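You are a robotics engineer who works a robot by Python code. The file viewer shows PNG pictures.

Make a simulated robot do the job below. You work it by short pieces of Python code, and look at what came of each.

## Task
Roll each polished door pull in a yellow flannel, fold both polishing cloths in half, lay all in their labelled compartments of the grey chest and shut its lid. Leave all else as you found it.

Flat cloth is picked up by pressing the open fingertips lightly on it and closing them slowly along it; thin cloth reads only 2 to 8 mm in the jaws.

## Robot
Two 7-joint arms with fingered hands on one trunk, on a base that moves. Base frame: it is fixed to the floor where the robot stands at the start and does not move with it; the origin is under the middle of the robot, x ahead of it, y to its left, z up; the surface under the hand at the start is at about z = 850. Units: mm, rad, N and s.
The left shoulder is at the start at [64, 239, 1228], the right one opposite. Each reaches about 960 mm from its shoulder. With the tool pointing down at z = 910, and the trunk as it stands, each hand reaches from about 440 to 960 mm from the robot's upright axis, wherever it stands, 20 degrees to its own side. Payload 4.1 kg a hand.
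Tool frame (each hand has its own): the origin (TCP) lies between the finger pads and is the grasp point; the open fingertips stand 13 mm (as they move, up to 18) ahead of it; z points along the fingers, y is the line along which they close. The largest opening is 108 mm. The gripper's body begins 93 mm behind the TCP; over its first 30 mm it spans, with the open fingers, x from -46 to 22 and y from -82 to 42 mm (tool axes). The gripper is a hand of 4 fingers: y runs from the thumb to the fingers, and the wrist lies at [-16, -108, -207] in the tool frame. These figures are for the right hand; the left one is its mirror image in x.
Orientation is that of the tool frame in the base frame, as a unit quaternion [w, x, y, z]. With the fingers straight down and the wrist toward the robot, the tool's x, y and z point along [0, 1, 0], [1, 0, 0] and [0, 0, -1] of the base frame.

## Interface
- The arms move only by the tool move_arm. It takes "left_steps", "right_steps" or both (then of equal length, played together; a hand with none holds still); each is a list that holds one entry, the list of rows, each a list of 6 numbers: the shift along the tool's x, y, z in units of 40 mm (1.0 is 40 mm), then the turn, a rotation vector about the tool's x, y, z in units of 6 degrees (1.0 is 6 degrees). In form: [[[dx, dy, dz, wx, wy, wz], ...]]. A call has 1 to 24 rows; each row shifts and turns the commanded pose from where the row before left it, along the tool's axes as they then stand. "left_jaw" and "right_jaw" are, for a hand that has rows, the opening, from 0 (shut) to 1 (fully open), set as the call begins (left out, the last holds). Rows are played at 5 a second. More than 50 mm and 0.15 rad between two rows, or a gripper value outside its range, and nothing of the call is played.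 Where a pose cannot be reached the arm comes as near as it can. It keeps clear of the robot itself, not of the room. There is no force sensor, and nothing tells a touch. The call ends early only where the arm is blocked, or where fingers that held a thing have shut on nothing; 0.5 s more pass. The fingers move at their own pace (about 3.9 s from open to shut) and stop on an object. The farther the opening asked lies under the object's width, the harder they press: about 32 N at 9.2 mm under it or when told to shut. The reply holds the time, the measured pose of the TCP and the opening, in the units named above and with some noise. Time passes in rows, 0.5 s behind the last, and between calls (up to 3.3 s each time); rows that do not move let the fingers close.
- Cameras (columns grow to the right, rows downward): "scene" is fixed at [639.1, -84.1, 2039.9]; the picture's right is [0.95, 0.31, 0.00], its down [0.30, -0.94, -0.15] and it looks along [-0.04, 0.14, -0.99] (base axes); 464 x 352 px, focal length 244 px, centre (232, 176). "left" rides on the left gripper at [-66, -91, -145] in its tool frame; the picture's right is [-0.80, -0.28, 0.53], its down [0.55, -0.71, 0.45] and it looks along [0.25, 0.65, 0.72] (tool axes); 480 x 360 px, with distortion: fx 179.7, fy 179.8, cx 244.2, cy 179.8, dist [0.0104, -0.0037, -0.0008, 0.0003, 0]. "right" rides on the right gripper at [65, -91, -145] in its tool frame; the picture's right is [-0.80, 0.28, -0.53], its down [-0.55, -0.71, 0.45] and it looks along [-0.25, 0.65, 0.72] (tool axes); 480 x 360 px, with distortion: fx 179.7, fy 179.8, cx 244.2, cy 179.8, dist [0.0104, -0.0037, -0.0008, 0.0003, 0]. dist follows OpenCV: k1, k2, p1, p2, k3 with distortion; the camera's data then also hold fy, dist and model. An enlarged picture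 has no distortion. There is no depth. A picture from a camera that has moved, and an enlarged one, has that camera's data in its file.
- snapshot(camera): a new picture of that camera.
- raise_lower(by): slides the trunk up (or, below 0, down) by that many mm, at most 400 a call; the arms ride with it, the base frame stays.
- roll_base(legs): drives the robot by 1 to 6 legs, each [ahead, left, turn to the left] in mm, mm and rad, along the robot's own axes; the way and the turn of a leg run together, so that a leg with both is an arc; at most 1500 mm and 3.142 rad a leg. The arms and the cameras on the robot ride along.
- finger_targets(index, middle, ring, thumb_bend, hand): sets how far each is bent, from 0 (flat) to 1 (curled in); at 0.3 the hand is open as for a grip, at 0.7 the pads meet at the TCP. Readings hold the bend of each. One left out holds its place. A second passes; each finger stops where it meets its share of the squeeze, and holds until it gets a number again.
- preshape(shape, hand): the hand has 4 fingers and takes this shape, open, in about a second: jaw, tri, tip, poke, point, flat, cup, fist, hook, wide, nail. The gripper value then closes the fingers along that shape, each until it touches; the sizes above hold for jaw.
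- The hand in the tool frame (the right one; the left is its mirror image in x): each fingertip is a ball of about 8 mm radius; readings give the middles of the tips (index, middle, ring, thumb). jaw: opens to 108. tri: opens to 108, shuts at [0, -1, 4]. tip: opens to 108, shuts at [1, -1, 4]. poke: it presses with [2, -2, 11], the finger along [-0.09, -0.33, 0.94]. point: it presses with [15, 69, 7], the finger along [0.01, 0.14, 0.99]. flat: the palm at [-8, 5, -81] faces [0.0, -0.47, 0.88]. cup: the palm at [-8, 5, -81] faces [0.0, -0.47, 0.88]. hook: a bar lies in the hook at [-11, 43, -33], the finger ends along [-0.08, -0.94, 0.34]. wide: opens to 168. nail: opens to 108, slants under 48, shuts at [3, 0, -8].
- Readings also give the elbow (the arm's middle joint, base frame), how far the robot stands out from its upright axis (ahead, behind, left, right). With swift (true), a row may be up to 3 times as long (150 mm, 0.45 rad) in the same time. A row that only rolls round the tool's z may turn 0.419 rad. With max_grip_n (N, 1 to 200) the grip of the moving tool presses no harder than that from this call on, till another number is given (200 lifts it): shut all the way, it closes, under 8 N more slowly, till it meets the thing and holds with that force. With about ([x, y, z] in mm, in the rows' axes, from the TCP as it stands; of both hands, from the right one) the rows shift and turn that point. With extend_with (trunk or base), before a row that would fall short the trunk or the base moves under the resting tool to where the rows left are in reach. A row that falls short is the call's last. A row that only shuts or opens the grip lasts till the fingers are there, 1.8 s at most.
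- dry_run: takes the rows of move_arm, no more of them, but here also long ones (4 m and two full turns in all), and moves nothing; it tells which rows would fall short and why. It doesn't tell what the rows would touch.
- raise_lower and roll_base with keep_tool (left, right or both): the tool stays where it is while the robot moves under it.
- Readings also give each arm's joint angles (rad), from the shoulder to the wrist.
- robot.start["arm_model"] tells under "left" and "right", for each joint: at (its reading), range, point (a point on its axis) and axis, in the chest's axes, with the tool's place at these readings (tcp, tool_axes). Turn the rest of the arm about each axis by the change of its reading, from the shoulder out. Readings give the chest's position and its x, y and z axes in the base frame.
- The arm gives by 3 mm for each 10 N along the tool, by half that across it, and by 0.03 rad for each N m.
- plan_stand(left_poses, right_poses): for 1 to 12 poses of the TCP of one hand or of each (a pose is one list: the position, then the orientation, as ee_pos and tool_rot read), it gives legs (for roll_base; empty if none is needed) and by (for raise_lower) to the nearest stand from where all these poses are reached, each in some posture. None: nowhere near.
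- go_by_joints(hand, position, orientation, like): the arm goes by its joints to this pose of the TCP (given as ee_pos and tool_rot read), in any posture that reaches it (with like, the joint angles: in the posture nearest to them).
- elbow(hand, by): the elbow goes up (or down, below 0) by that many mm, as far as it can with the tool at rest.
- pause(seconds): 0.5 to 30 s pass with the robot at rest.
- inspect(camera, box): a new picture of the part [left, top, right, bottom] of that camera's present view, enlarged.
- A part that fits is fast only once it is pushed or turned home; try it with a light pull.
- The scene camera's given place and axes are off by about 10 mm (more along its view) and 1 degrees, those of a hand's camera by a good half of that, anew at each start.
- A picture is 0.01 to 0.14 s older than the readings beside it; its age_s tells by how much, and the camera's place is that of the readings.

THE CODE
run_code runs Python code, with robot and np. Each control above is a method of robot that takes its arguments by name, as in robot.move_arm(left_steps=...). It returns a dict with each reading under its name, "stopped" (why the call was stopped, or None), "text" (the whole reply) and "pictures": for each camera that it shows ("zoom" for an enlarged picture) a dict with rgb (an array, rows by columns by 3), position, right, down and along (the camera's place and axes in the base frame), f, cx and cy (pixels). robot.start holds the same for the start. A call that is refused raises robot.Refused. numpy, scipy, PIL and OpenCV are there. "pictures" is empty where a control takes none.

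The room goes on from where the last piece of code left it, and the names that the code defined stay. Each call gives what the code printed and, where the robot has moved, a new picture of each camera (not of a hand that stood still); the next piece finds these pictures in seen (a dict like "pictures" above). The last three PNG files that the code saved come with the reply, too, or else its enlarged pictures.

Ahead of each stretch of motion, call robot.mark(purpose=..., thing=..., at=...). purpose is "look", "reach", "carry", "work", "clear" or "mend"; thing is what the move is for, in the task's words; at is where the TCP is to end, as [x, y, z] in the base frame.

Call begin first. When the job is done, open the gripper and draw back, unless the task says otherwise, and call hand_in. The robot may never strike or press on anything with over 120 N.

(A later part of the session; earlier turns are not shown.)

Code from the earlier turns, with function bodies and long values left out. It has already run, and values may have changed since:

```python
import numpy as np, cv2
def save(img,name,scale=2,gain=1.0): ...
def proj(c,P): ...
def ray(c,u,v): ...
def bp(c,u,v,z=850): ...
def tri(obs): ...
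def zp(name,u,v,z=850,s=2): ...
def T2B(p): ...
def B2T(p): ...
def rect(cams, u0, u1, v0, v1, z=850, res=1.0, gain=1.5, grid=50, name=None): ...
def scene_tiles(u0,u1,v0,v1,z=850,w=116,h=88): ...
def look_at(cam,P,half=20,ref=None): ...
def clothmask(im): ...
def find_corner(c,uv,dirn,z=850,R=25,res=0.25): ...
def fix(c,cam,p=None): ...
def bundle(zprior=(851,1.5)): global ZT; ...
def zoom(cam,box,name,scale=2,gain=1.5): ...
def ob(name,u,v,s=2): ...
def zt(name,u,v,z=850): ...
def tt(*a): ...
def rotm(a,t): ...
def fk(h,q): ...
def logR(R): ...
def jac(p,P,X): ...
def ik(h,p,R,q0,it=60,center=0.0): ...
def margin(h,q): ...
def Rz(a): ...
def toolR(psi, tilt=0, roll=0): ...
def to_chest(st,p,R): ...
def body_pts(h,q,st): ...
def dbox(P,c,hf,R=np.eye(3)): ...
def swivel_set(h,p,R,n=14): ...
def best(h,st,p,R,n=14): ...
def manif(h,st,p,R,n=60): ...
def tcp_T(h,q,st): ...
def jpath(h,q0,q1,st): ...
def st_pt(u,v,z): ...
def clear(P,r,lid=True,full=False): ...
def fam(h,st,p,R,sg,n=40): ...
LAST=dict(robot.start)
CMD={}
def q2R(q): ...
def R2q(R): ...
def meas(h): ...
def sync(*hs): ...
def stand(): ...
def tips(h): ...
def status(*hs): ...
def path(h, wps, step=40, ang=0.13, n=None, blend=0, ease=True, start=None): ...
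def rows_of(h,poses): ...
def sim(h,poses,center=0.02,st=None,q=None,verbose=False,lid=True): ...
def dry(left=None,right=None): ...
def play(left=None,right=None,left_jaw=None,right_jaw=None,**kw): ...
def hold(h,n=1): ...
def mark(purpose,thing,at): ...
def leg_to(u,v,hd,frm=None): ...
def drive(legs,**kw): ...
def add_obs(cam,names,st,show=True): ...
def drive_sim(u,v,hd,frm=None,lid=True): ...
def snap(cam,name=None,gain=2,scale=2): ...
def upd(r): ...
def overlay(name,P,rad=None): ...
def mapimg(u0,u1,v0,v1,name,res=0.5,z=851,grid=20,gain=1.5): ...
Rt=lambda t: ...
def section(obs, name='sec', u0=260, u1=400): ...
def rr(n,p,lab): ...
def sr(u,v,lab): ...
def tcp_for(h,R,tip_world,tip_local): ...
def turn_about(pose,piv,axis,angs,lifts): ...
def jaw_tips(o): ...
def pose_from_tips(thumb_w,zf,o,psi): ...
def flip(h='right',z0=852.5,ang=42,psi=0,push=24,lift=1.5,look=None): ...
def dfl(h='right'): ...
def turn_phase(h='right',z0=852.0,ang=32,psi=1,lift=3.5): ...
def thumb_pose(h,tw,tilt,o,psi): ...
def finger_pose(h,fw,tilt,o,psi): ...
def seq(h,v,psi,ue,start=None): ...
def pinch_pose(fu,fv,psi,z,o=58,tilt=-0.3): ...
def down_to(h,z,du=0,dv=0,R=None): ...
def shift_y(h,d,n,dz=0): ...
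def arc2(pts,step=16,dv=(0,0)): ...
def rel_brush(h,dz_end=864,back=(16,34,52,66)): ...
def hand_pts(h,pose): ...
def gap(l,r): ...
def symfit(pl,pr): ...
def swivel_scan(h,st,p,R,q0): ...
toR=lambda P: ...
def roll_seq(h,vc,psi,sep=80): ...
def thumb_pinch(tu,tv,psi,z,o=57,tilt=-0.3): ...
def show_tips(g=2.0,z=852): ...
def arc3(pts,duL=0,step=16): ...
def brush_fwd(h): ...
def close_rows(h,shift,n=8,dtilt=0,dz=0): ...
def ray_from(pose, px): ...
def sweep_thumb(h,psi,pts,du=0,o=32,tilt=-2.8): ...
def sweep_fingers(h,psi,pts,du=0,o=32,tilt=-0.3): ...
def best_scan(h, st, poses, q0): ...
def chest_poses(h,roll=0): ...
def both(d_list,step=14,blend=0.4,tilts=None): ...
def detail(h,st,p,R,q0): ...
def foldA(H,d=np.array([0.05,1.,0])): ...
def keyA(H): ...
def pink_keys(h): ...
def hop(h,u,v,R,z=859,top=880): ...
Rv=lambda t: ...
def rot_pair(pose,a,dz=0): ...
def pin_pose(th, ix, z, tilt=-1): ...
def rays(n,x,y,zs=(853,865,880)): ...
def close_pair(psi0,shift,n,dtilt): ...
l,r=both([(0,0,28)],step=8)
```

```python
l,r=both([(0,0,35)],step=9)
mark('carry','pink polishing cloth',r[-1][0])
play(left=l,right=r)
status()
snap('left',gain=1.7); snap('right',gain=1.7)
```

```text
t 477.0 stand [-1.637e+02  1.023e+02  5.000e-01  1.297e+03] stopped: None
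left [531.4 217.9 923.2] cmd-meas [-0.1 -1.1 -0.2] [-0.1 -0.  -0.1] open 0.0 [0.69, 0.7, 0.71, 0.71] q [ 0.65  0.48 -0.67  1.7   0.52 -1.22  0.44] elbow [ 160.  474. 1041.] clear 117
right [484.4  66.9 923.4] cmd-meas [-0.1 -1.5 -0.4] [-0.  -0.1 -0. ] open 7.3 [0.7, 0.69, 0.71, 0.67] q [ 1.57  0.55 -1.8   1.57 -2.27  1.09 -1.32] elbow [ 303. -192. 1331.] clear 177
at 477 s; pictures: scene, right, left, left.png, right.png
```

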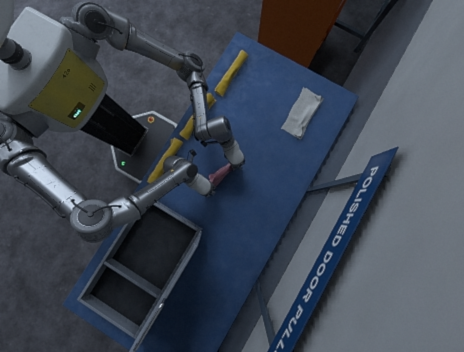

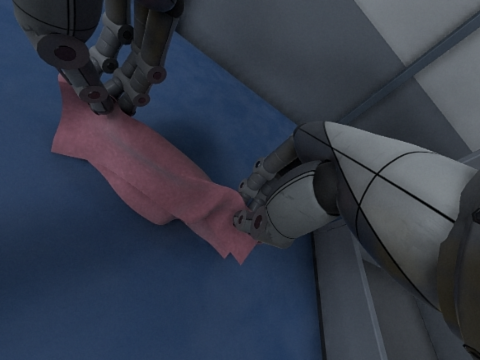

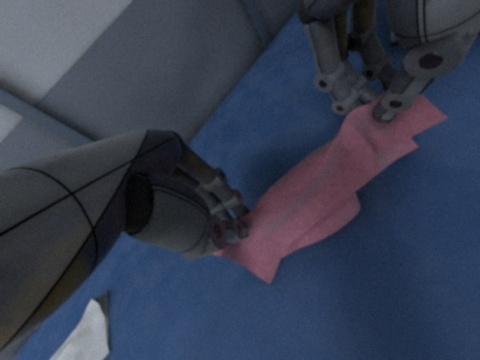

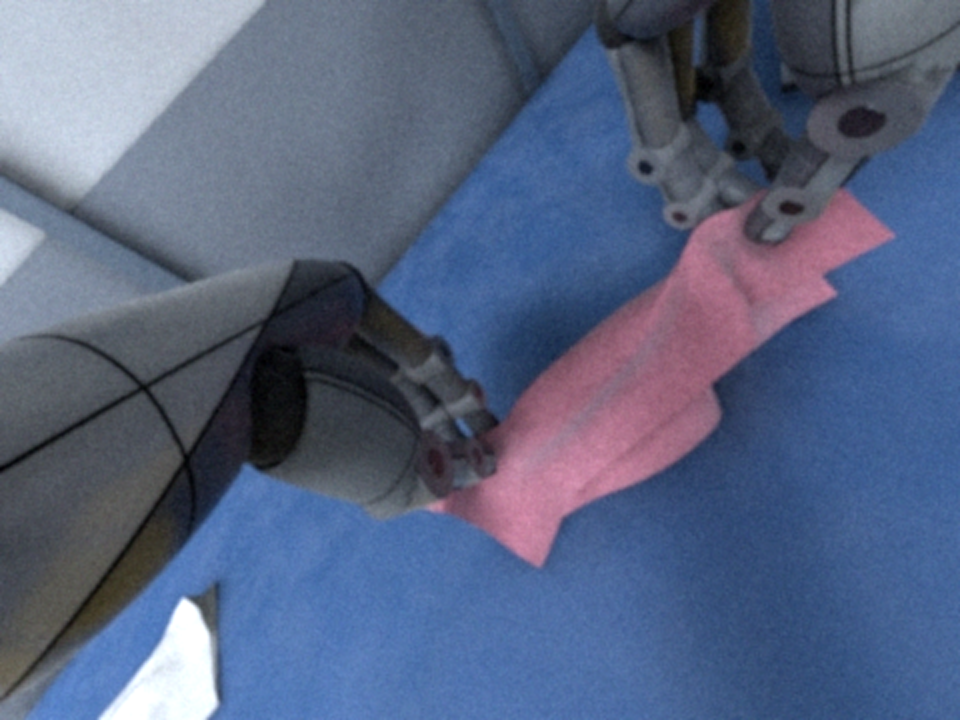

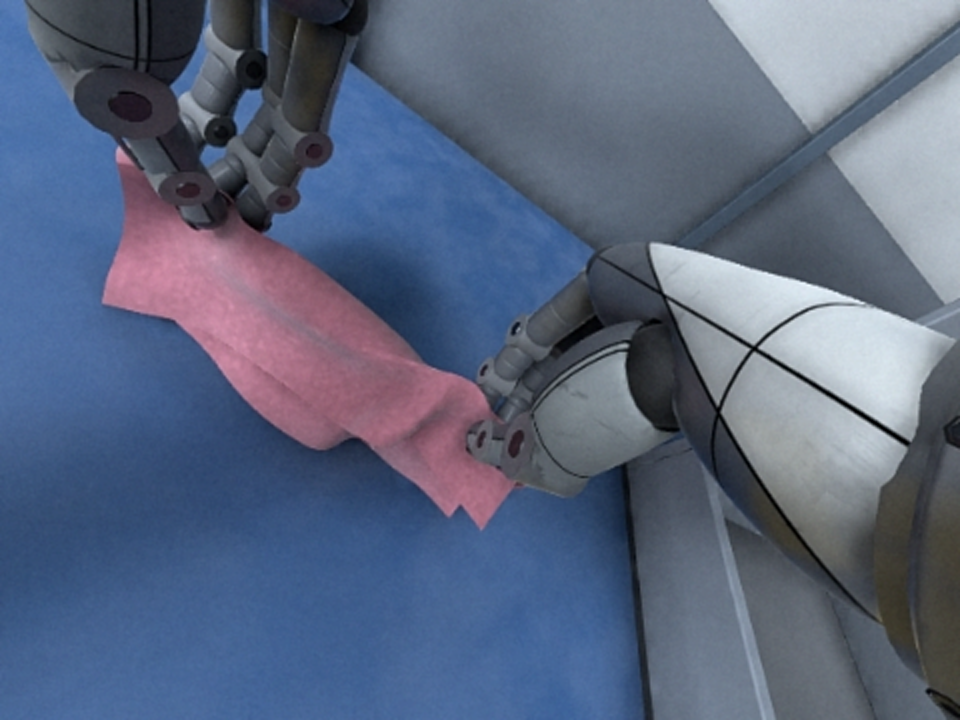

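```python
print('botR',tt(('left',836,294),('right',448,517)))
print('topR',tt(('left',894,235),('right',482,530)))
print('topL',tt(('left',540,568),('right',104,303)))
print('bulge',tt(('left',718,415),('right',322,449)))
zoom('right',(30,55,170,160),'zr',gain=2.0); zoom('left',(320,70,480,190),'zl',gain=2.0); mapimg(380,620,-20,320,'m',res=0.4,z=890)
```

```text
botR (array([457.4,  48.8, 855.4]), array([0.3, 0.3]))
topR (array([443.7,  49.9, 899.5]), array([0.3, 0.3]))
topL (array([501.5, 251.7, 851.2]), array([0.3, 0.3]))
bulge (array([470.9, 130.7, 852.5]), array([0.3, 0.3]))
at 477 s; pictures: zr.png, zl.png, m.png
```

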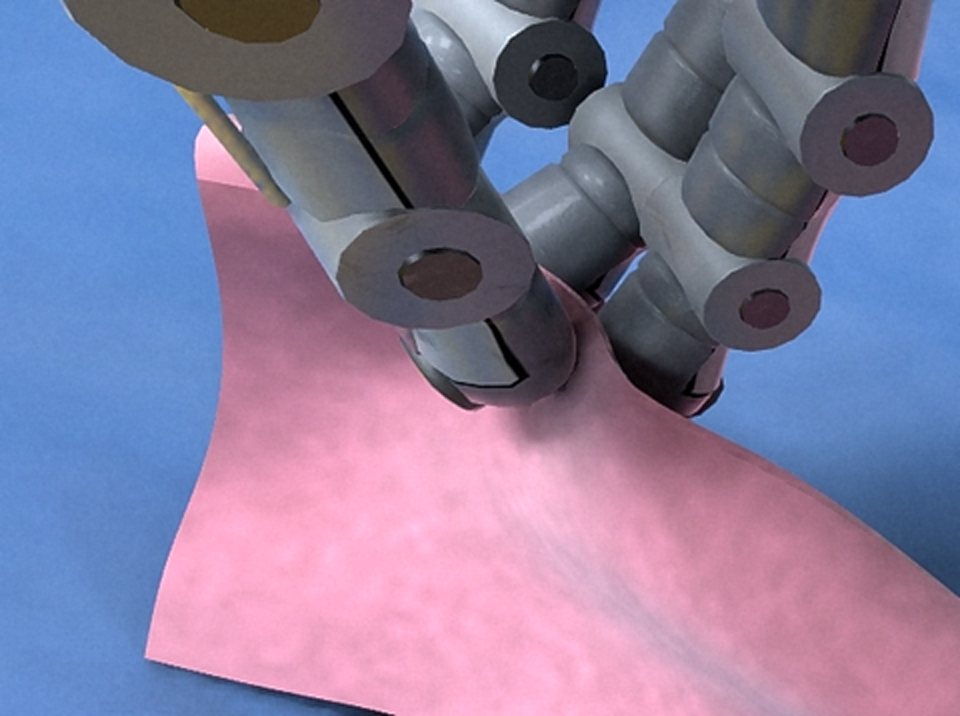

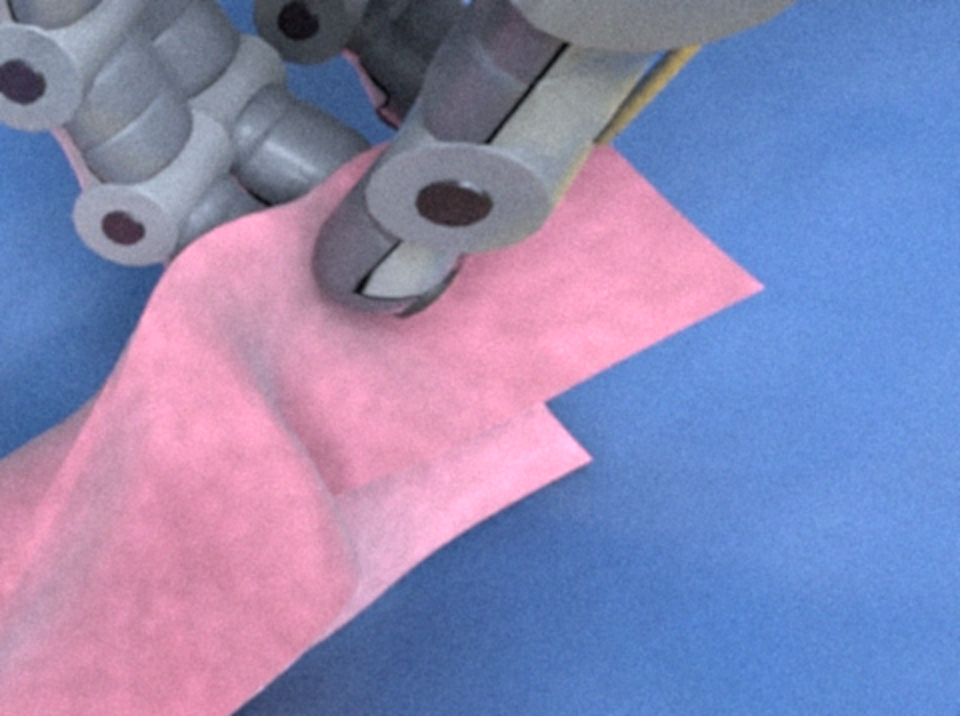

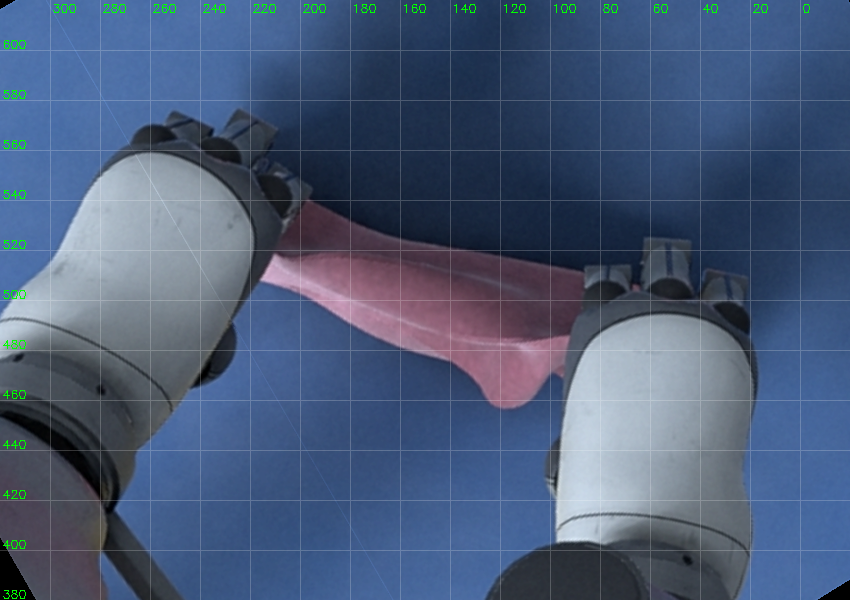

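```python
def pair(cu,cv,psi0,z,tilt=-2.3,sep=158,rollL=0,rollR=0,spl=9,zl=None):
    s=Rz(np.radians(psi0))@np.array([0,1.,0]); c=np.array([cu,cv,z])
    pl=c+s*sep/2; 
    if zl is not None: pl[2]=zl
    return (pl,toolR(psi0-spl,tilt,rollL)),(c-s*sep/2,toolR(psi0+spl,tilt,rollR))
def simq(h,poses,st,q,lid=True):
    q=np.array(q); out=[]
    for p,R in poses:
        q,e=ik(h,*to_chest(st,p,R),q,it=25); out.append((e,clear(*body_pts(h,q,st),lid=lid),margin(h,q).min()))
    o=np.array(out); return q,(round(o[:,0].max(),3),round(o[:,1].min()),round(o[:,2].min(),2))
st0=stand()
def rel_pose(stf,st,pose):
    # pose at stand stf -> same robot-relative pose at stand st (trunk height ignored)
    Q=Rz(st[2]-stf[2]); p=Q@(pose[0]-[stf[0],stf[1],0])+[st[0],st[1],0]; return p,Q@pose[1]
def trial(su,sv,hd,cz,rollL=0,cu=398,verbose=False):
    stf=(su,sv,np.radians(hd),cz); top=pair(cu,-497,-90,1025,rollL=rollL)
    res=[]
    for k,h in enumerate(('left','right')):
        a=rel_pose(stf,st0,top[k]); a=(a[0]+[0,0,max(0,st0[3]-cz)*0],a[1])
        ps=path(h,[(CMD[h][0]+[-10,0,50],None),a],step=35,ang=0.12)
        q,o1=simq(h,ps,st0,LAST[h+'_joint angles'])
        seq=[top[k],pair(cu,-497,-90,985,rollL=rollL)[k],pair(cu,-497,-90,945,rollL=rollL)[k],pair(cu,-525,-90,915,rollL=rollL)[k],pair(cu,-547,-90,874,rollL=rollL)[k],pair(cu,-570,-90,874,rollL=rollL)[k]]
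        q2,o2=simq(h,seq,stf,q)
        res.append((o1,o2,q2.round(2)) if verbose else (o1,o2))
    return res
for su,sv,hd in [(-150,-380,-20),(-150,-330,-30),(-120,-300,-35),(-100,-250,-45),(-200,-400,-15)]:
    for cz in (1297,1227):
        for rl in (0,8):
            print(su,sv,hd,cz,rl,trial(su,sv,hd,cz,rl))
```

```text
-150 -380 -20 1297 0 [((np.float64(0.001), 119, np.float64(0.66)), (np.float64(0.0), 17, np.float64(0.66))), ((np.float64(0.0), 178, np.float64(0.12)), (np.float64(0.0), 70, np.float64(0.12)))]
-150 -380 -20 1297 8 [((np.float64(0.001), 119, np.float64(0.6)), (np.float64(0.001), 42, np.float64(0.6))), ((np.float64(0.0), 178, np.float64(0.12)), (np.float64(0.0), 70, np.float64(0.12)))]
-150 -380 -20 1227 0 [((np.float64(0.001), 119, np.float64(0.66)), (np.float64(0.0), 17, np.float64(0.58))), ((np.float64(0.0), 178, np.float64(0.12)), (np.float64(0.0), 70, np.float64(0.05)))]
-150 -380 -20 1227 8 [((np.float64(0.001), 119, np.float64(0.6)), (np.float64(0.0), 13, np.float64(0.56))), ((np.float64(0.0), 178, np.float64(0.12)), (np.float64(0.0), 70, np.float64(0.05)))]
-150 -330 -30 1297 0 [((np.float64(0.001), 120, np.float64(0.62)), (np.float64(0.0), 17, np.float64(0.62))), ((np.float64(0.001), 178, np.float64(0.18)), (np.float64(0.0), 70, np.float64(0.18)))]
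-150 -330 -30 1297 8 [((np.float64(0.001), 120, np.float64(0.53)), (np.float64(0.0), 42, np.float64(0.53))), ((np.float64(0.001), 178, np.float64(0.18)), (np.float64(0.0), 70, np.float64(0.18)))]
-150 -330 -30 1227 0 [((np.float64(0.001), 120, np.float64(0.62)), (np.float64(0.0), 15, np.float64(0.59))), ((np.float64(0.001), 178, np.float64(0.18)), (np.float64(0.0), 70, np.float64(0.11)))]
-150 -330 -30 1227 8 [((np.float64(0.001), 120, np.float64(0.53)), (np.float64(0.0), 10, np.float64(0.49))), ((np.float64(0.001), 178, np.float64(0.18)), (np.float64(0.0), 70, np.float64(0.11)))]
-120 -300 -35 1297 0 [((np.float64(0.001), 120, np.float64(0.5)), (np.float64(0.0), 17, np.float64(0.5))), ((np.float64(0.001), 179, np.float64(0.19)), (np.float64(0.0), 70, np.float64(0.19)))]
-120 -300 -35 1297 8 [((np.float64(0.001), 120, np.float64(0.42)), (np.float64(0.0), 42, np.float64(0.42))), ((np.float64(0.001), 179, np.float64(0.19)), (np.float64(0.0), 70, np.float64(0.19)))]
-120 -300 -35 1227 0 [((np.float64(0.001), 120, np.float64(0.5)), (np.float64(0.0), 5, np.float64(0.47))), ((np.float64(0.001), 179, np.float64(0.19)), (np.float64(0.0), 70, np.float64(0.12)))]
-120 -300 -35 1227 8 [((np.float64(0.001), 120, np.float64(0.42)), (np.float64(0.0), 0, np.float64(0.38))), ((np.float64(0.001), 179, np.float64(0.19)), (np.float64(0.0), 70, np.float64(0.12)))]
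-100 -250 -45 1297 0 [((np.float64(0.001), 119, np.float64(0.41)), (np.float64(0.0), 17, np.float64(0.41))), ((np.float64(0.0), 178, np.float64(0.25)), (np.float64(0.0), 70, np.float64(0.25)))]
-100 -250 -45 1297 8 [((np.float64(0.001), 119, np.float64(0.33)), (np.float64(0.0), 38, np.float64(0.33))), ((np.float64(0.0), 178, np.float64(0.25)), (np.float64(0.0), 70, np.float64(0.25)))]
-100 -250 -45 1227 0 [((np.float64(0.001), 119, np.float64(0.41)), (np.float64(0.0), -1, np.float64(0.37))), ((np.float64(0.0), 178, np.float64(0.25)), (np.float64(0.0), 70, np.float64(0.19)))]
-100 -250 -45 1227 8 [((np.float64(0.001), 119, np.float64(0.33)), (np.float64(0.0), -5, np.float64(0.29))), ((np.float64(0.0), 178, np.float64(0.25)), (np.float64(0.0), 70, np.float64(0.19)))]
-200 -400 -15 1297 0 [((np.float64(0.001), 120, np.float64(0.64)), (np.float64(0.0), 17, np.float64(0.64))), ((np.float64(0.001), 179, np.float64(0.14)), (np.float64(0.0), 70, np.float64(0.14)))]
-200 -400 -15 1297 8 [((np.float64(0.001), 120, np.float64(0.68)), (np.float64(0.0), 42, np.float64(0.74))), ((np.float64(0.001), 179, np.float64(0.14)), (np.float64(0.0), 70, np.float64(0.14)))]
-200 -400 -15 1227 0 [((np.float64(0.001), 120, np.float64(0.64)), (np.float64(0.0), 17, np.float64(0.57))), ((np.float64(0.001), 179, np.float64(0.14)), (np.float64(0.0), 70, np.float64(0.07)))]
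-200 -400 -15 1227 8 [((np.float64(0.001), 120, np.float64(0.68)), (np.float64(0.0), 35, np.float64(0.66))), ((np.float64(0.001), 179, np.float64(0.14)), (np.float64(0.0), 70, np.float64(0.07)))]
at 477 s; pictures: none, as the robot has not moved
```

```python
S1=(-170,-365,np.radians(-23),st0[3])
def pair_path(A,B,n,zprof=None,ease=True):
    # A,B: (cu,cv,psi0,z,tilt,roll)
    w=np.ones(n); 
    if ease and n>2: w[0]=w[-1]=0.5
    t=np.cumsum(w)/w.sum(); L=[];Rr=[]
    for x in t:
        q=np.array(A,float)+(np.array(B,float)-A)*x
        if zprof: q[3]=A[3]+(B[3]-A[3])*zprof(x)
        a,b=pair(q[0],q[1],q[2],q[3],tilt=q[4],rollL=q[5],rollR=q[5],sep=SEP); L.append(a);Rr.append(b)
    return L,Rr
c0=(CMD['left'][0]+CMD['right'][0])/2; SEP=np.linalg.norm(CMD['left'][0]-CMD['right'][0]); print(c0,SEP)
st0=stand()
cB=rel_pose(S1,st0,(np.array([399,-497,1020.]),np.eye(3)))[0]; psiB=-90+np.degrees(st0[2]-S1[2]); print(cB,psiB)
A=(c0[0],c0[1],-17,c0[2],-2.3,0); B=(cB[0],cB[1],psiB,1020,-2.3,6)
l,r=pair_path(A,B,14,zprof=lambda x:1-(1-x)**2.2)
print(np.round(logR(pair(*A[:4],sep=SEP)[0][1]@CMD['left'][1].T),3))
print(gap(l,r)); ql=sim('left',l,center=0); qr=sim('right',r,center=0)
for k,(h,q) in enumerate((('left',ql),('right',qr))):
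    seq=[pair(399,v,-90,z,rollL=6,rollR=6)[k] for v,z in[(-497,1020),(-497,980),(-497,945),(-525,915),(-547,874),(-570,874)]]
    print(simq(h,seq,S1,q))
dry(left=l,right=r)
```

```text
[507.80836201 141.10887654 923.        ] 158.52747395956325
[ 410.73824164  208.31339843 1020.        ] -66.48648989191759
[ 0.  0. -0.]
[16. 16. 16. 17. 17. 17. 17. 17. 17. 18. 18. 18. 19. 19.]
left sim rows 14 err 0.001 min clear 120.0 min margin 0.68 q end [ 0.79  0.74 -0.61  1.84  1.3  -1.26 -0.42]
right sim rows 14 err 0.001 min clear 180.0 min margin 0.16 q end [ 1.68  0.2  -1.57  1.55 -1.87  1.84 -0.43]
(array([ 0.74578036,  0.49794871, -0.76284363,  1.5109659 ,  1.13066477,
       -1.06016244, -0.57077085]), (np.float64(0.001), 35, np.float64(0.68)))
(array([ 1.46697278,  0.23278215, -1.76897964,  1.48598091, -2.07627539,
        1.63749447, -0.4306949 ]), (np.float64(0.0), 67, np.float64(0.16)))
every row is in reach
left fingertips at the last pose, as now bent (base frame): [[517.0, 118.0, 1015.0], [536.0, 120.0, 1017.0], [552.0, 126.0, 1022.0], [524.0, 133.0, 1017.0]]
right fingertips at the last pose, as now bent (base frame): [[381.0, 92.0, 1017.0], [364.0, 86.0, 1015.0], [345.0, 83.0, 1017.0], [368.0, 105.0, 1018.0]]
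at 477 s; pictures: scene
```

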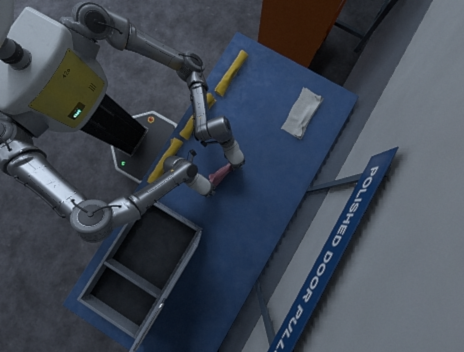

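```python
mark('carry','pink polishing cloth',r[-1][0])
play(left=l,right=r)
status()
snap('left',gain=1.7); snap('right',gain=1.7)
drive_sim(-170,-365,-23)
```

```text
t 481.1 stand [-1.6400e+02  1.0370e+02  5.0000e-01  1.2975e+03] stopped: None
left [ 483.6  241.1 1020.3] cmd-meas [-0.1 -1.2 -0.3] [ 0.  -0.2  0. ] open 0.0 [0.69, 0.7, 0.71, 0.7] q [ 0.79  0.74 -0.6   1.85  1.3  -1.27 -0.41] elbow [ 182.  550. 1128.] clear 198
right [ 338.3  177.6 1020.2] cmd-meas [-0.2 -0.9 -0.2] [-0.2  0.   0. ] open 7.3 [0.7, 0.69, 0.71, 0.67] q [ 1.76  0.2  -1.66  1.57 -1.79  1.75 -0.4 ] elbow [ 294.  -40. 1368.] clear 257
[198, 257, [482.0, 239.0], [337.0, 176.0]]
[198, 229, [505.0, 92.0], [355.0, 41.0]]
[121, 217, [516.0, -56.0], [363.0, -94.0]]
[29, 187, [515.0, -204.0], [359.0, -230.0]]
[35, 194, [501.0, -352.0], [344.0, -365.0]]
[53, 211, [476.0, -498.0], [318.0, -499.0]]
at 481 s; pictures: scene, right, left, left.png, right.png
```

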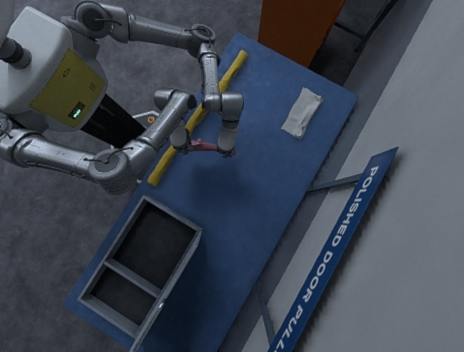

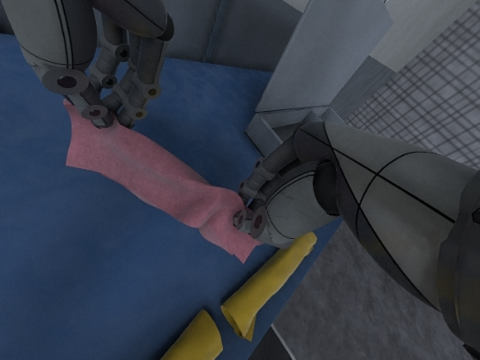

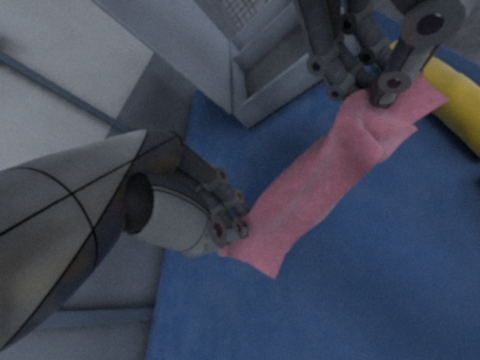

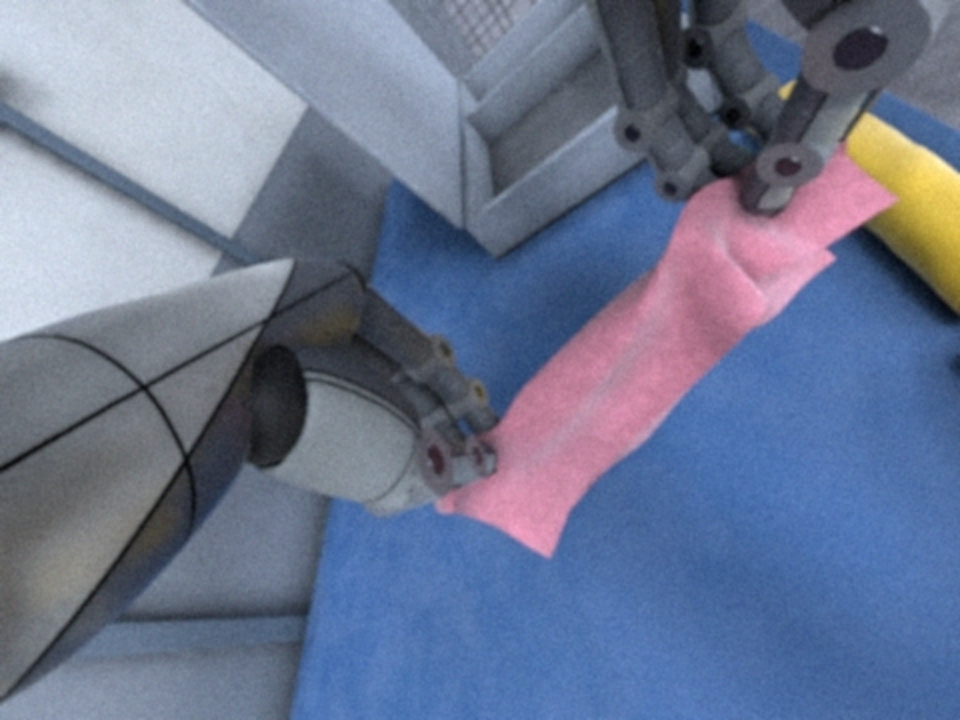

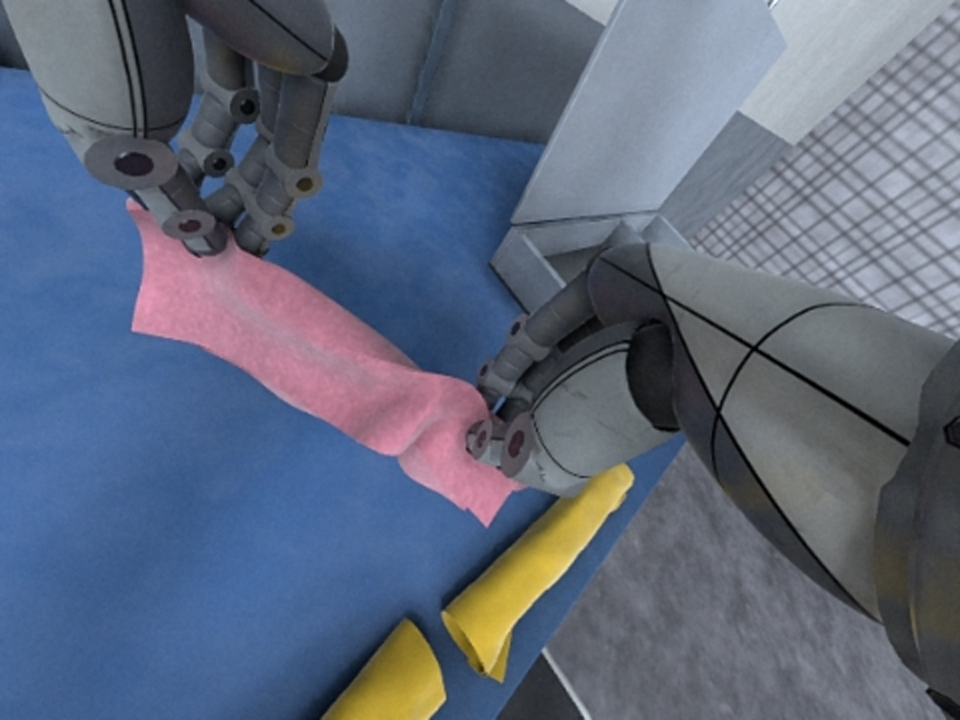

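```python
s=drive_sim(-200,-90,-19); drive_sim(-180,-365,-23,frm=s)
legs=[leg_to(-200,-90,-19),leg_to(-180,-365,-23,s[:3])]; print(legs)
```

```text
[198, 257, [482.0, 239.0], [337.0, 176.0]]
[198, 258, [487.0, 155.0], [339.0, 102.0]]
[198, 252, [487.0, 71.0], [336.0, 28.0]]
[174, 251, [482.0, -12.0], [327.0, -45.0]]
[112, 226, [471.0, -96.0], [314.0, -118.0]]
[84, 217, [454.0, -178.0], [296.0, -189.0]]
[84, 217, [454.0, -178.0], [296.0, -189.0]]
[76, 217, [458.0, -242.0], [300.0, -251.0]]
[71, 217, [461.0, -306.0], [304.0, -313.0]]
[68, 217, [464.0, -370.0], [306.0, -375.0]]
[65, 217, [465.0, -434.0], [308.0, -437.0]]
[63, 217, [466.0, -498.0], [308.0, -499.0]]
[[1.0274164033910047, -196.04837695655576, -0.33676003138619115], [117.24660344288736, -249.61794719091898, -0.06981317007977317]]
at 481 s; pictures: none, as the robot has not moved
```

```python
mark('carry','pink polishing cloth',[310,-499,1020])
drive(legs)
status()
snap('left',gain=1.7); snap('right',gain=1.7); mapimg(230,600,-680,-400,'m',res=0.45,z=923)
```

```text
t 484.9 stand [-173.  -366.4  -23.2 1297.5] stopped: None
left [ 475.2 -500.8 1020.5] cmd-meas [0. 0. 0.] [0. 0. 0.] open 0.0 [0.69, 0.7, 0.71, 0.7] q [ 0.79  0.74 -0.6   1.85  1.3  -1.27 -0.41] elbow [ 324.  -97. 1128.] clear 56
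right [ 316.4 -500.8 1020.2] cmd-meas [0. 0. 0.] [0. 0. 0.] open 7.3 [0.7, 0.69, 0.71, 0.67] q [ 1.76  0.2  -1.66  1.57 -1.79  1.76 -0.4 ] elbow [ 189. -682. 1368.] clear 214
at 485 s; pictures: scene, right, left, left.png, right.png, m.png
```

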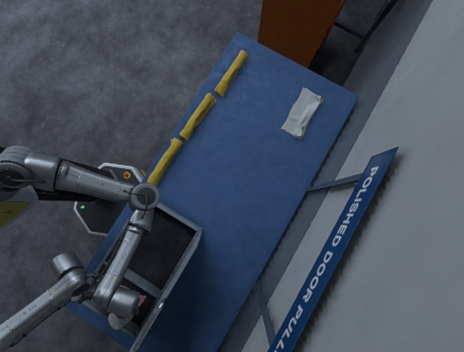

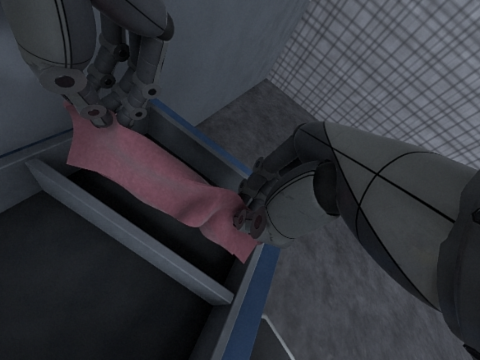

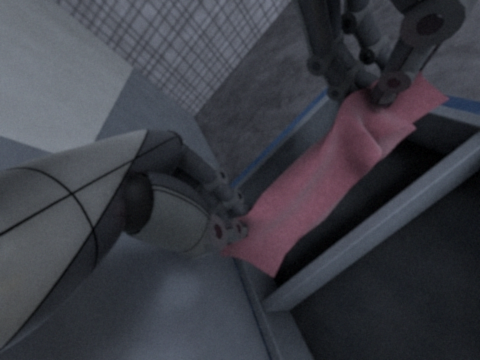

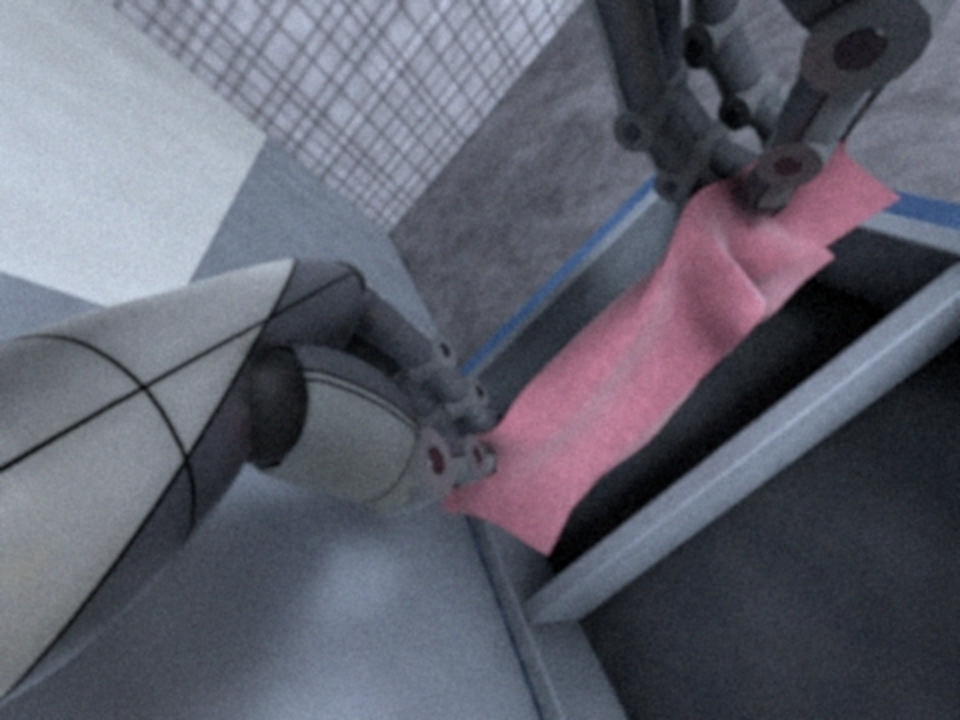

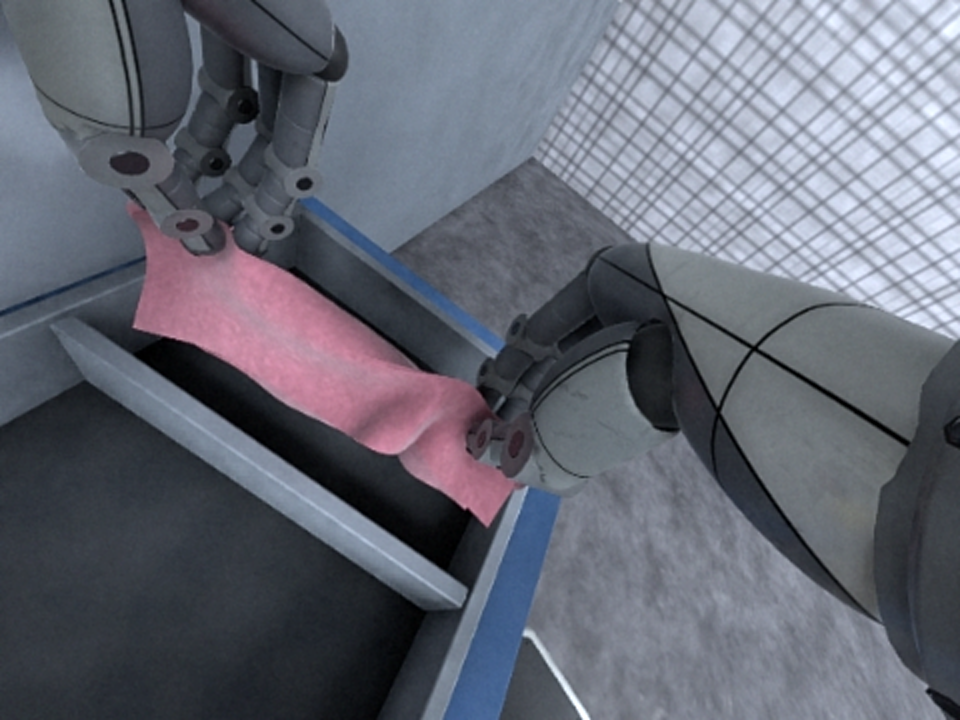

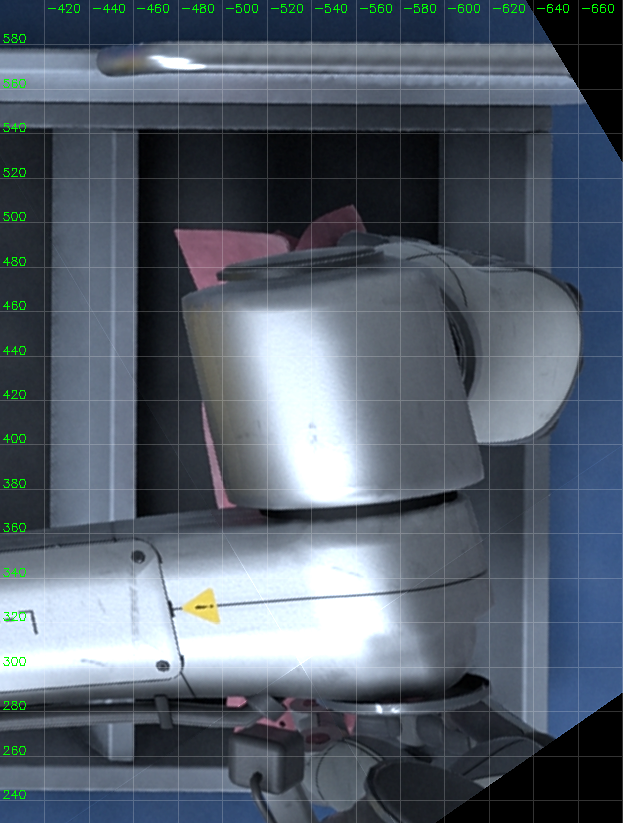

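```python
print('topL',tt(('left',549,556),('right',134,327)))
print('topR',tt(('left',899,198),('right',487,527)))
print('botR',tt(('left',834,257),('right',465,510)))
print('ridgeL',tt(('left',440,505),('right',131,202)))
print('divider back top (left edge)',tt(('left',523,607),('right',51,325)))
print('divider back floor',tt(('left',578,620),('right',85,379)))
print('divider front top',zt('right',463,606,921),zt('right',466,590,921),' floor',zt('right',424,609,862))
print('front rim inner',zt('right',517,492,923),zt('right',424,715,923),' outer',zt('right',528,492,923))
print('right wall rim inner',zt('right',300,205,923),zt('right',480,352,923),'floor',zt('right',296,268,862),zt('right',400,350,862))
print('left cam: right wall',zt('left',470,378,923),zt('left',650,195,923))
```

```text
topL (array([ 496.1, -464.9,  953.9]), array([1.1, 1.1]))
topR (array([ 290.8, -468. ,  996.4]), array([0.5, 0.5]))
botR (array([ 292.2, -487.7,  952.2]), array([0.4, 0.4]))
ridgeL (array([ 499.5, -484.1, 1024.4]), array([1.2, 1.2]))
divider back top (left edge) (array([ 526.2, -451.3,  944.8]), array([3.9, 3.9]))
divider back floor (array([ 535.8, -449.5,  872. ]), array([0.2, 0.2]))
divider front top [ 258.3 -452.1  921. ] [ 260.5 -460.2  921. ]  floor [ 262.6 -450.   862. ]
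front rim inner [ 253.1 -535.7  923. ] [ 256.6 -401.6  923. ]  outer [ 244.6 -541.3  923. ]
right wall rim inner [ 551.2 -646.1  923. ] [ 337.9 -632.9  923. ] floor [ 537.5 -631.8  862. ] [ 404.1 -625.6  862. ]
left cam: right wall [ 497.8 -642.8  923. ] [ 275.4 -643.9  923. ]
at 485 s; pictures: none, as the robot has not moved
```

```python
z0=CMD['left'][0][2]; v0=CMD['left'][0][1]
D=[(0.5,-510-v0,985-z0),(0.5,-511-v0,936-z0),(0.5,-528-v0,913-z0),(0.5,-548-v0,893-z0),(0.5,-548-v0,884-z0)]
l,r=both(D,step=14,blend=0.4)
sim('left',l,center=0); sim('right',r,center=0); print(len(l))
mark('carry','pink polishing cloth',r[-1][0])
play(left=l,right=r)
status()
snap('left',gain=2.0); snap('right',gain=2.0)
```

```text
left sim rows 12 err 0.001 min clear 38.0 min margin 0.69 q end [ 0.72  0.55 -0.74  1.58  1.16 -1.08 -0.57]
right sim rows 12 err 0.001 min clear 77.0 min margin 0.26 q end [ 1.55  0.16 -1.83  1.46 -1.97  1.59 -0.38]
12
t 488.9 stand [-173.  -367.1  -23.2 1297.5] stopped: None
left [ 475.5 -548.4  883.5] cmd-meas [0.2 0.4 0.5] [ 0. -0.  0.] open 0.0 [0.69, 0.7, 0.71, 0.7] q [ 0.72  0.56 -0.74  1.59  1.15 -1.09 -0.56] elbow [ 296. -146. 1071.] clear 40
right [ 316.7 -547.8  883.3] cmd-meas [ 0.2 -0.2  0.4] [-0.  0.  0.] open 7.3 [0.7, 0.69, 0.71, 0.67] q [ 1.56  0.17 -1.83  1.47 -1.97  1.59 -0.37] elbow [ 188. -697. 1283.] clear 81
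at 489 s; pictures: scene, right, left, left.png, right.png
```

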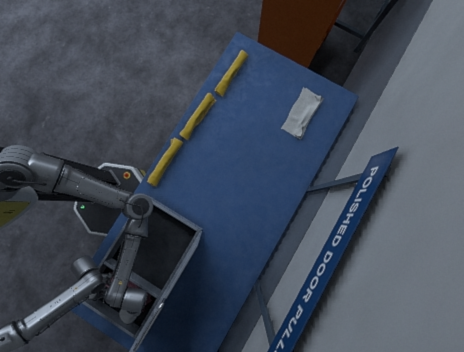

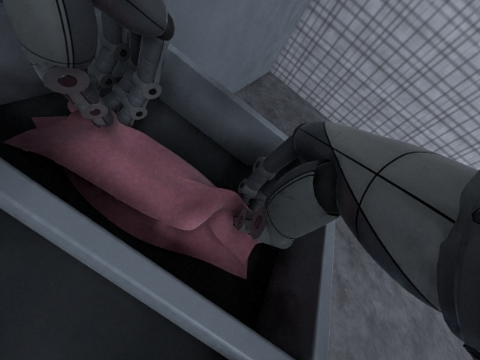

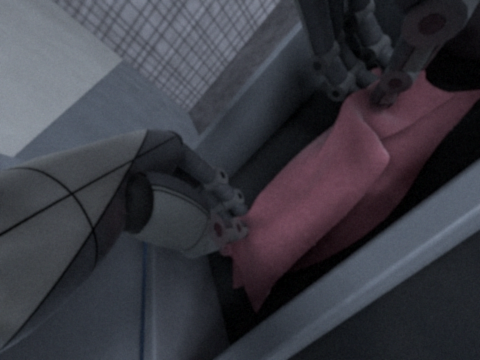

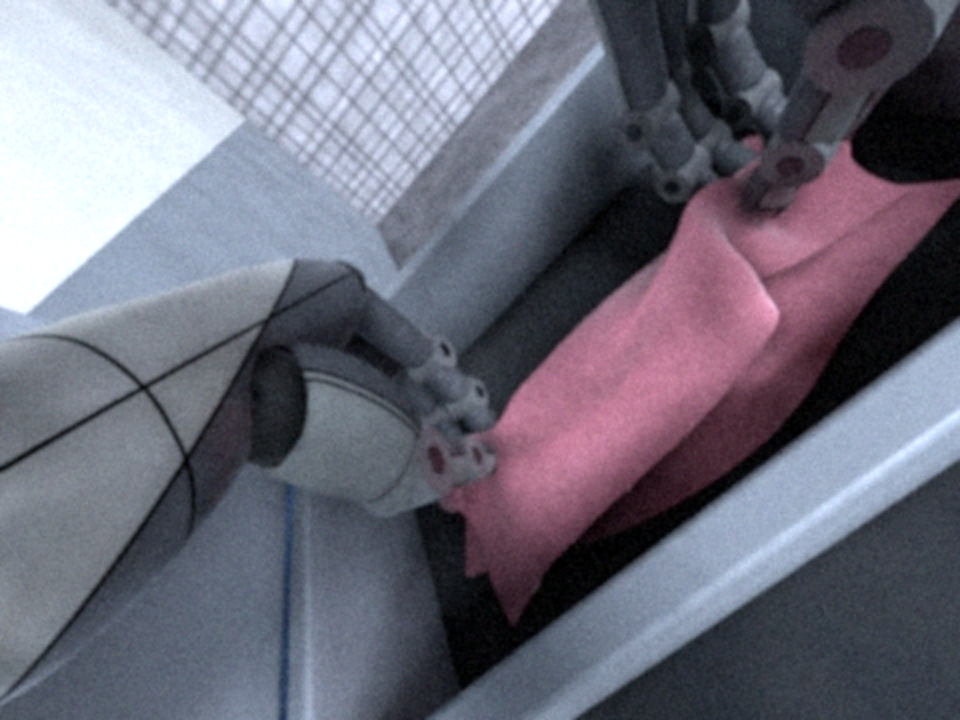

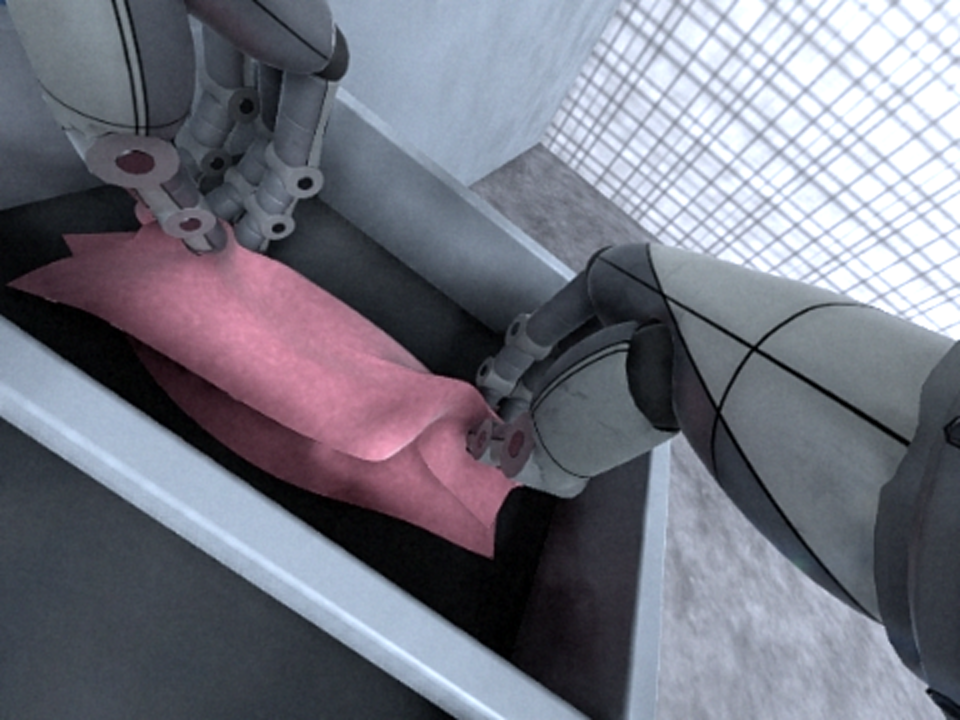

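```python
print('topL',tt(('left',513,626),('right',7,285)))
print('botL',tt(('left',466,576),('right',63,235)))
print('botR',zt('right',494,558,863),zt('right',494,558,858))
print('right wall floor',zt('right',320,200,862),zt('right',480,322,862),zt('left',470,350,862),zt('left',620,200,862))
print('front wall floor',zt('right',556,505,862),zt('right',512,655,862),'rim',zt('right',654,450,923),zt('right',628,715,923))
print('back wall floor',zt('left',418,525,862),zt('left',457,680,862),zt('right',0,212,862))
print(tips('left').round(1),tips('right').round(1))
```

```text
topL (array([ 502.8, -483.8,  863.6]), array([0.1, 0.1]))
botL (array([ 517.2, -511.8,  863. ]), array([0., 0.]))
botR [ 283.1 -503.6  863. ] [ 281.1 -505.5  858. ]
right wall floor [ 486.7 -629.9  862. ] [ 353.8 -628.8  862. ] [ 457.7 -626.8  862. ] [ 328.9 -623.8  862. ]
front wall floor [ 260.  -546.2  862. ] [ 260.3 -476.2  862. ] rim [ 253.9 -562.3  923. ] [ 254.8 -467.6  923. ]
back wall floor [ 537.9 -552.   862. ] [ 538.6 -481.5  862. ] [ 537.8 -504.9  862. ]
[[ 466.  -554.9  878.5]
 [ 484.9 -557.   881.1]
 [ 502.6 -553.1  884.9]
 [ 476.2 -541.4  880.6]] [[ 327.  -555.1  881.1]
 [ 310.  -558.5  878.4]
 [ 289.9 -556.8  880.6]
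 [ 316.  -539.9  881.7]]
at 489 s; pictures: none, as the robot has not moved
```

```python
l,r=both([(0,4,-8.5)],step=5)
mark('carry','pink polishing cloth',r[-1][0])
play(left=l,right=r)
status(); print(tips('left').round(1),tips('right').round(1))
```

```text
t 489.8 stand [-173.3 -366.8  -23.2 1297.5] stopped: None
left [ 475.2 -545.2  875.2] cmd-meas [0.5 1.2 0.3] [ 0. -0.  0.] open 0.0 [0.69, 0.7, 0.71, 0.7] q [ 0.71  0.56 -0.74  1.58  1.15 -1.08 -0.57] elbow [ 293. -143. 1068.] clear 40
right [ 317.5 -544.5  875.4] cmd-meas [-0.6  0.4 -0.2] [0.1 0.  0. ] open 8.0 [0.7, 0.69, 0.71, 0.67] q [ 1.55  0.15 -1.84  1.45 -1.98  1.58 -0.37] elbow [ 188. -691. 1276.] clear 72
[[ 465.6 -551.7  870.2]
 [ 484.3 -553.   872.6]
 [ 502.3 -549.9  876.6]
 [ 475.9 -538.2  872.3]] [[ 327.8 -551.8  873.2]
 [ 310.7 -555.1  870.5]
 [ 290.7 -553.5  872.7]
 [ 317.4 -536.3  873.8]]
at 490 s; pictures: scene, right, left
```

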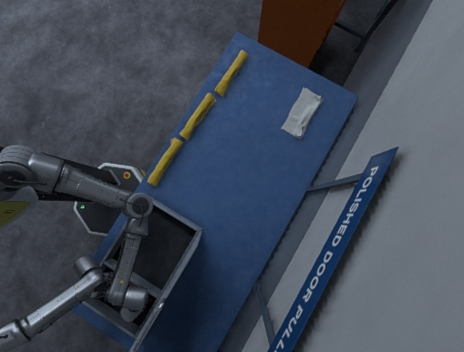

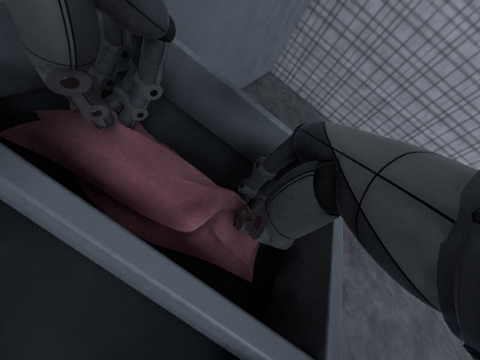

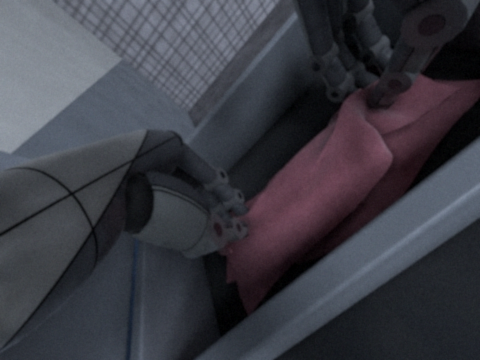

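```python
l,r=both([(0,0,-3.5)],step=5)
play(left=l,right=r)
status()
dz=[dfl(h)[2] for h in('left','right')] if True else None
print(dfl('left'),dfl('right'))
```

```text
t 490.6 stand [-173.5 -366.9  -23.2 1297.5] stopped: None
left [ 475.4 -545.5  873.1] cmd-meas [ 0.3  1.5 -1.1] [ 0. -0.  0.] open 0.0 [0.69, 0.7, 0.71, 0.7] q [ 0.71  0.56 -0.74  1.58  1.15 -1.07 -0.58] elbow [ 294. -144. 1067.] clear 39
right [ 317.3 -544.2  871.9] cmd-meas [-0.4  0.1 -0.2] [-0.  0.  0.] open 8.0 [0.7, 0.69, 0.71, 0.67] q [ 1.54  0.15 -1.84  1.44 -1.98  1.58 -0.37] elbow [ 188. -690. 1274.] clear 69
[-0.3 -1.5  1.1] [ 0.4 -0.1  0.2]
at 491 s; pictures: scene, right
```

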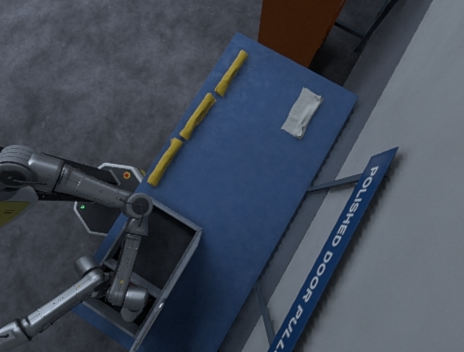

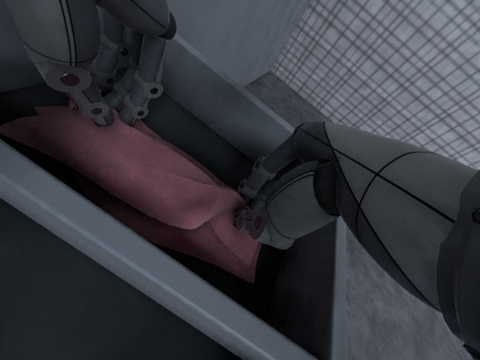

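```python
pl,Rl=CMD['left']; pr,Rr=CMD['right']
play(left=[(pl+[0,0,-1.5],Rl)],right=[(pr+[0,0,-3],Rr)])
print(dfl('left'),dfl('right'))
l,r=close_pair(-90,18,7,1.0)
mark('clear','pink polishing cloth',r[-1][0])
play(left=l,right=r,left_jaw=43/108,right_jaw=43/108)
status(); print(tips('left').round(1),tips('right').round(1))
snap('left',gain=2.2); snap('right',gain=2.2)
```

```text
[-0.6 -1.4  1.9] [-0.  -0.5  2. ]
t 493.2 stand [-173.4 -367.   -23.2 1297.5] stopped: None
left [ 475.2 -563.3  871.1] cmd-meas [ 0.5  1.3 -0.6] [ 0.2 -0.1  0.2] open 44.3 [0.54, 0.54, 0.54, 0.54] q [ 0.74  0.52 -0.76  1.54  1.13 -1.07 -0.56] elbow [ 296. -162. 1069.] clear 40
right [ 316.6 -562.1  869.6] cmd-meas [ 0.3  0.1 -0.9] [ 0.3 -0.1  0.2] open 37.8 [0.58, 0.56, 0.58, 0.58] q [ 1.54  0.19 -1.85  1.47 -1.99  1.56 -0.38] elbow [ 185. -708. 1276.] clear 68
[[ 461.7 -591.1  867.2]
 [ 480.3 -593.8  868.8]
 [ 497.  -595.9  874.5]
 [ 482.5 -534.7  867.7]] [[ 328.7 -586.2  867.5]
 [ 311.6 -591.4  866.6]
 [ 293.  -589.5  867.7]
 [ 312.3 -542.2  867.1]]
at 493 s; pictures: scene, right, left, left.png, right.png
```

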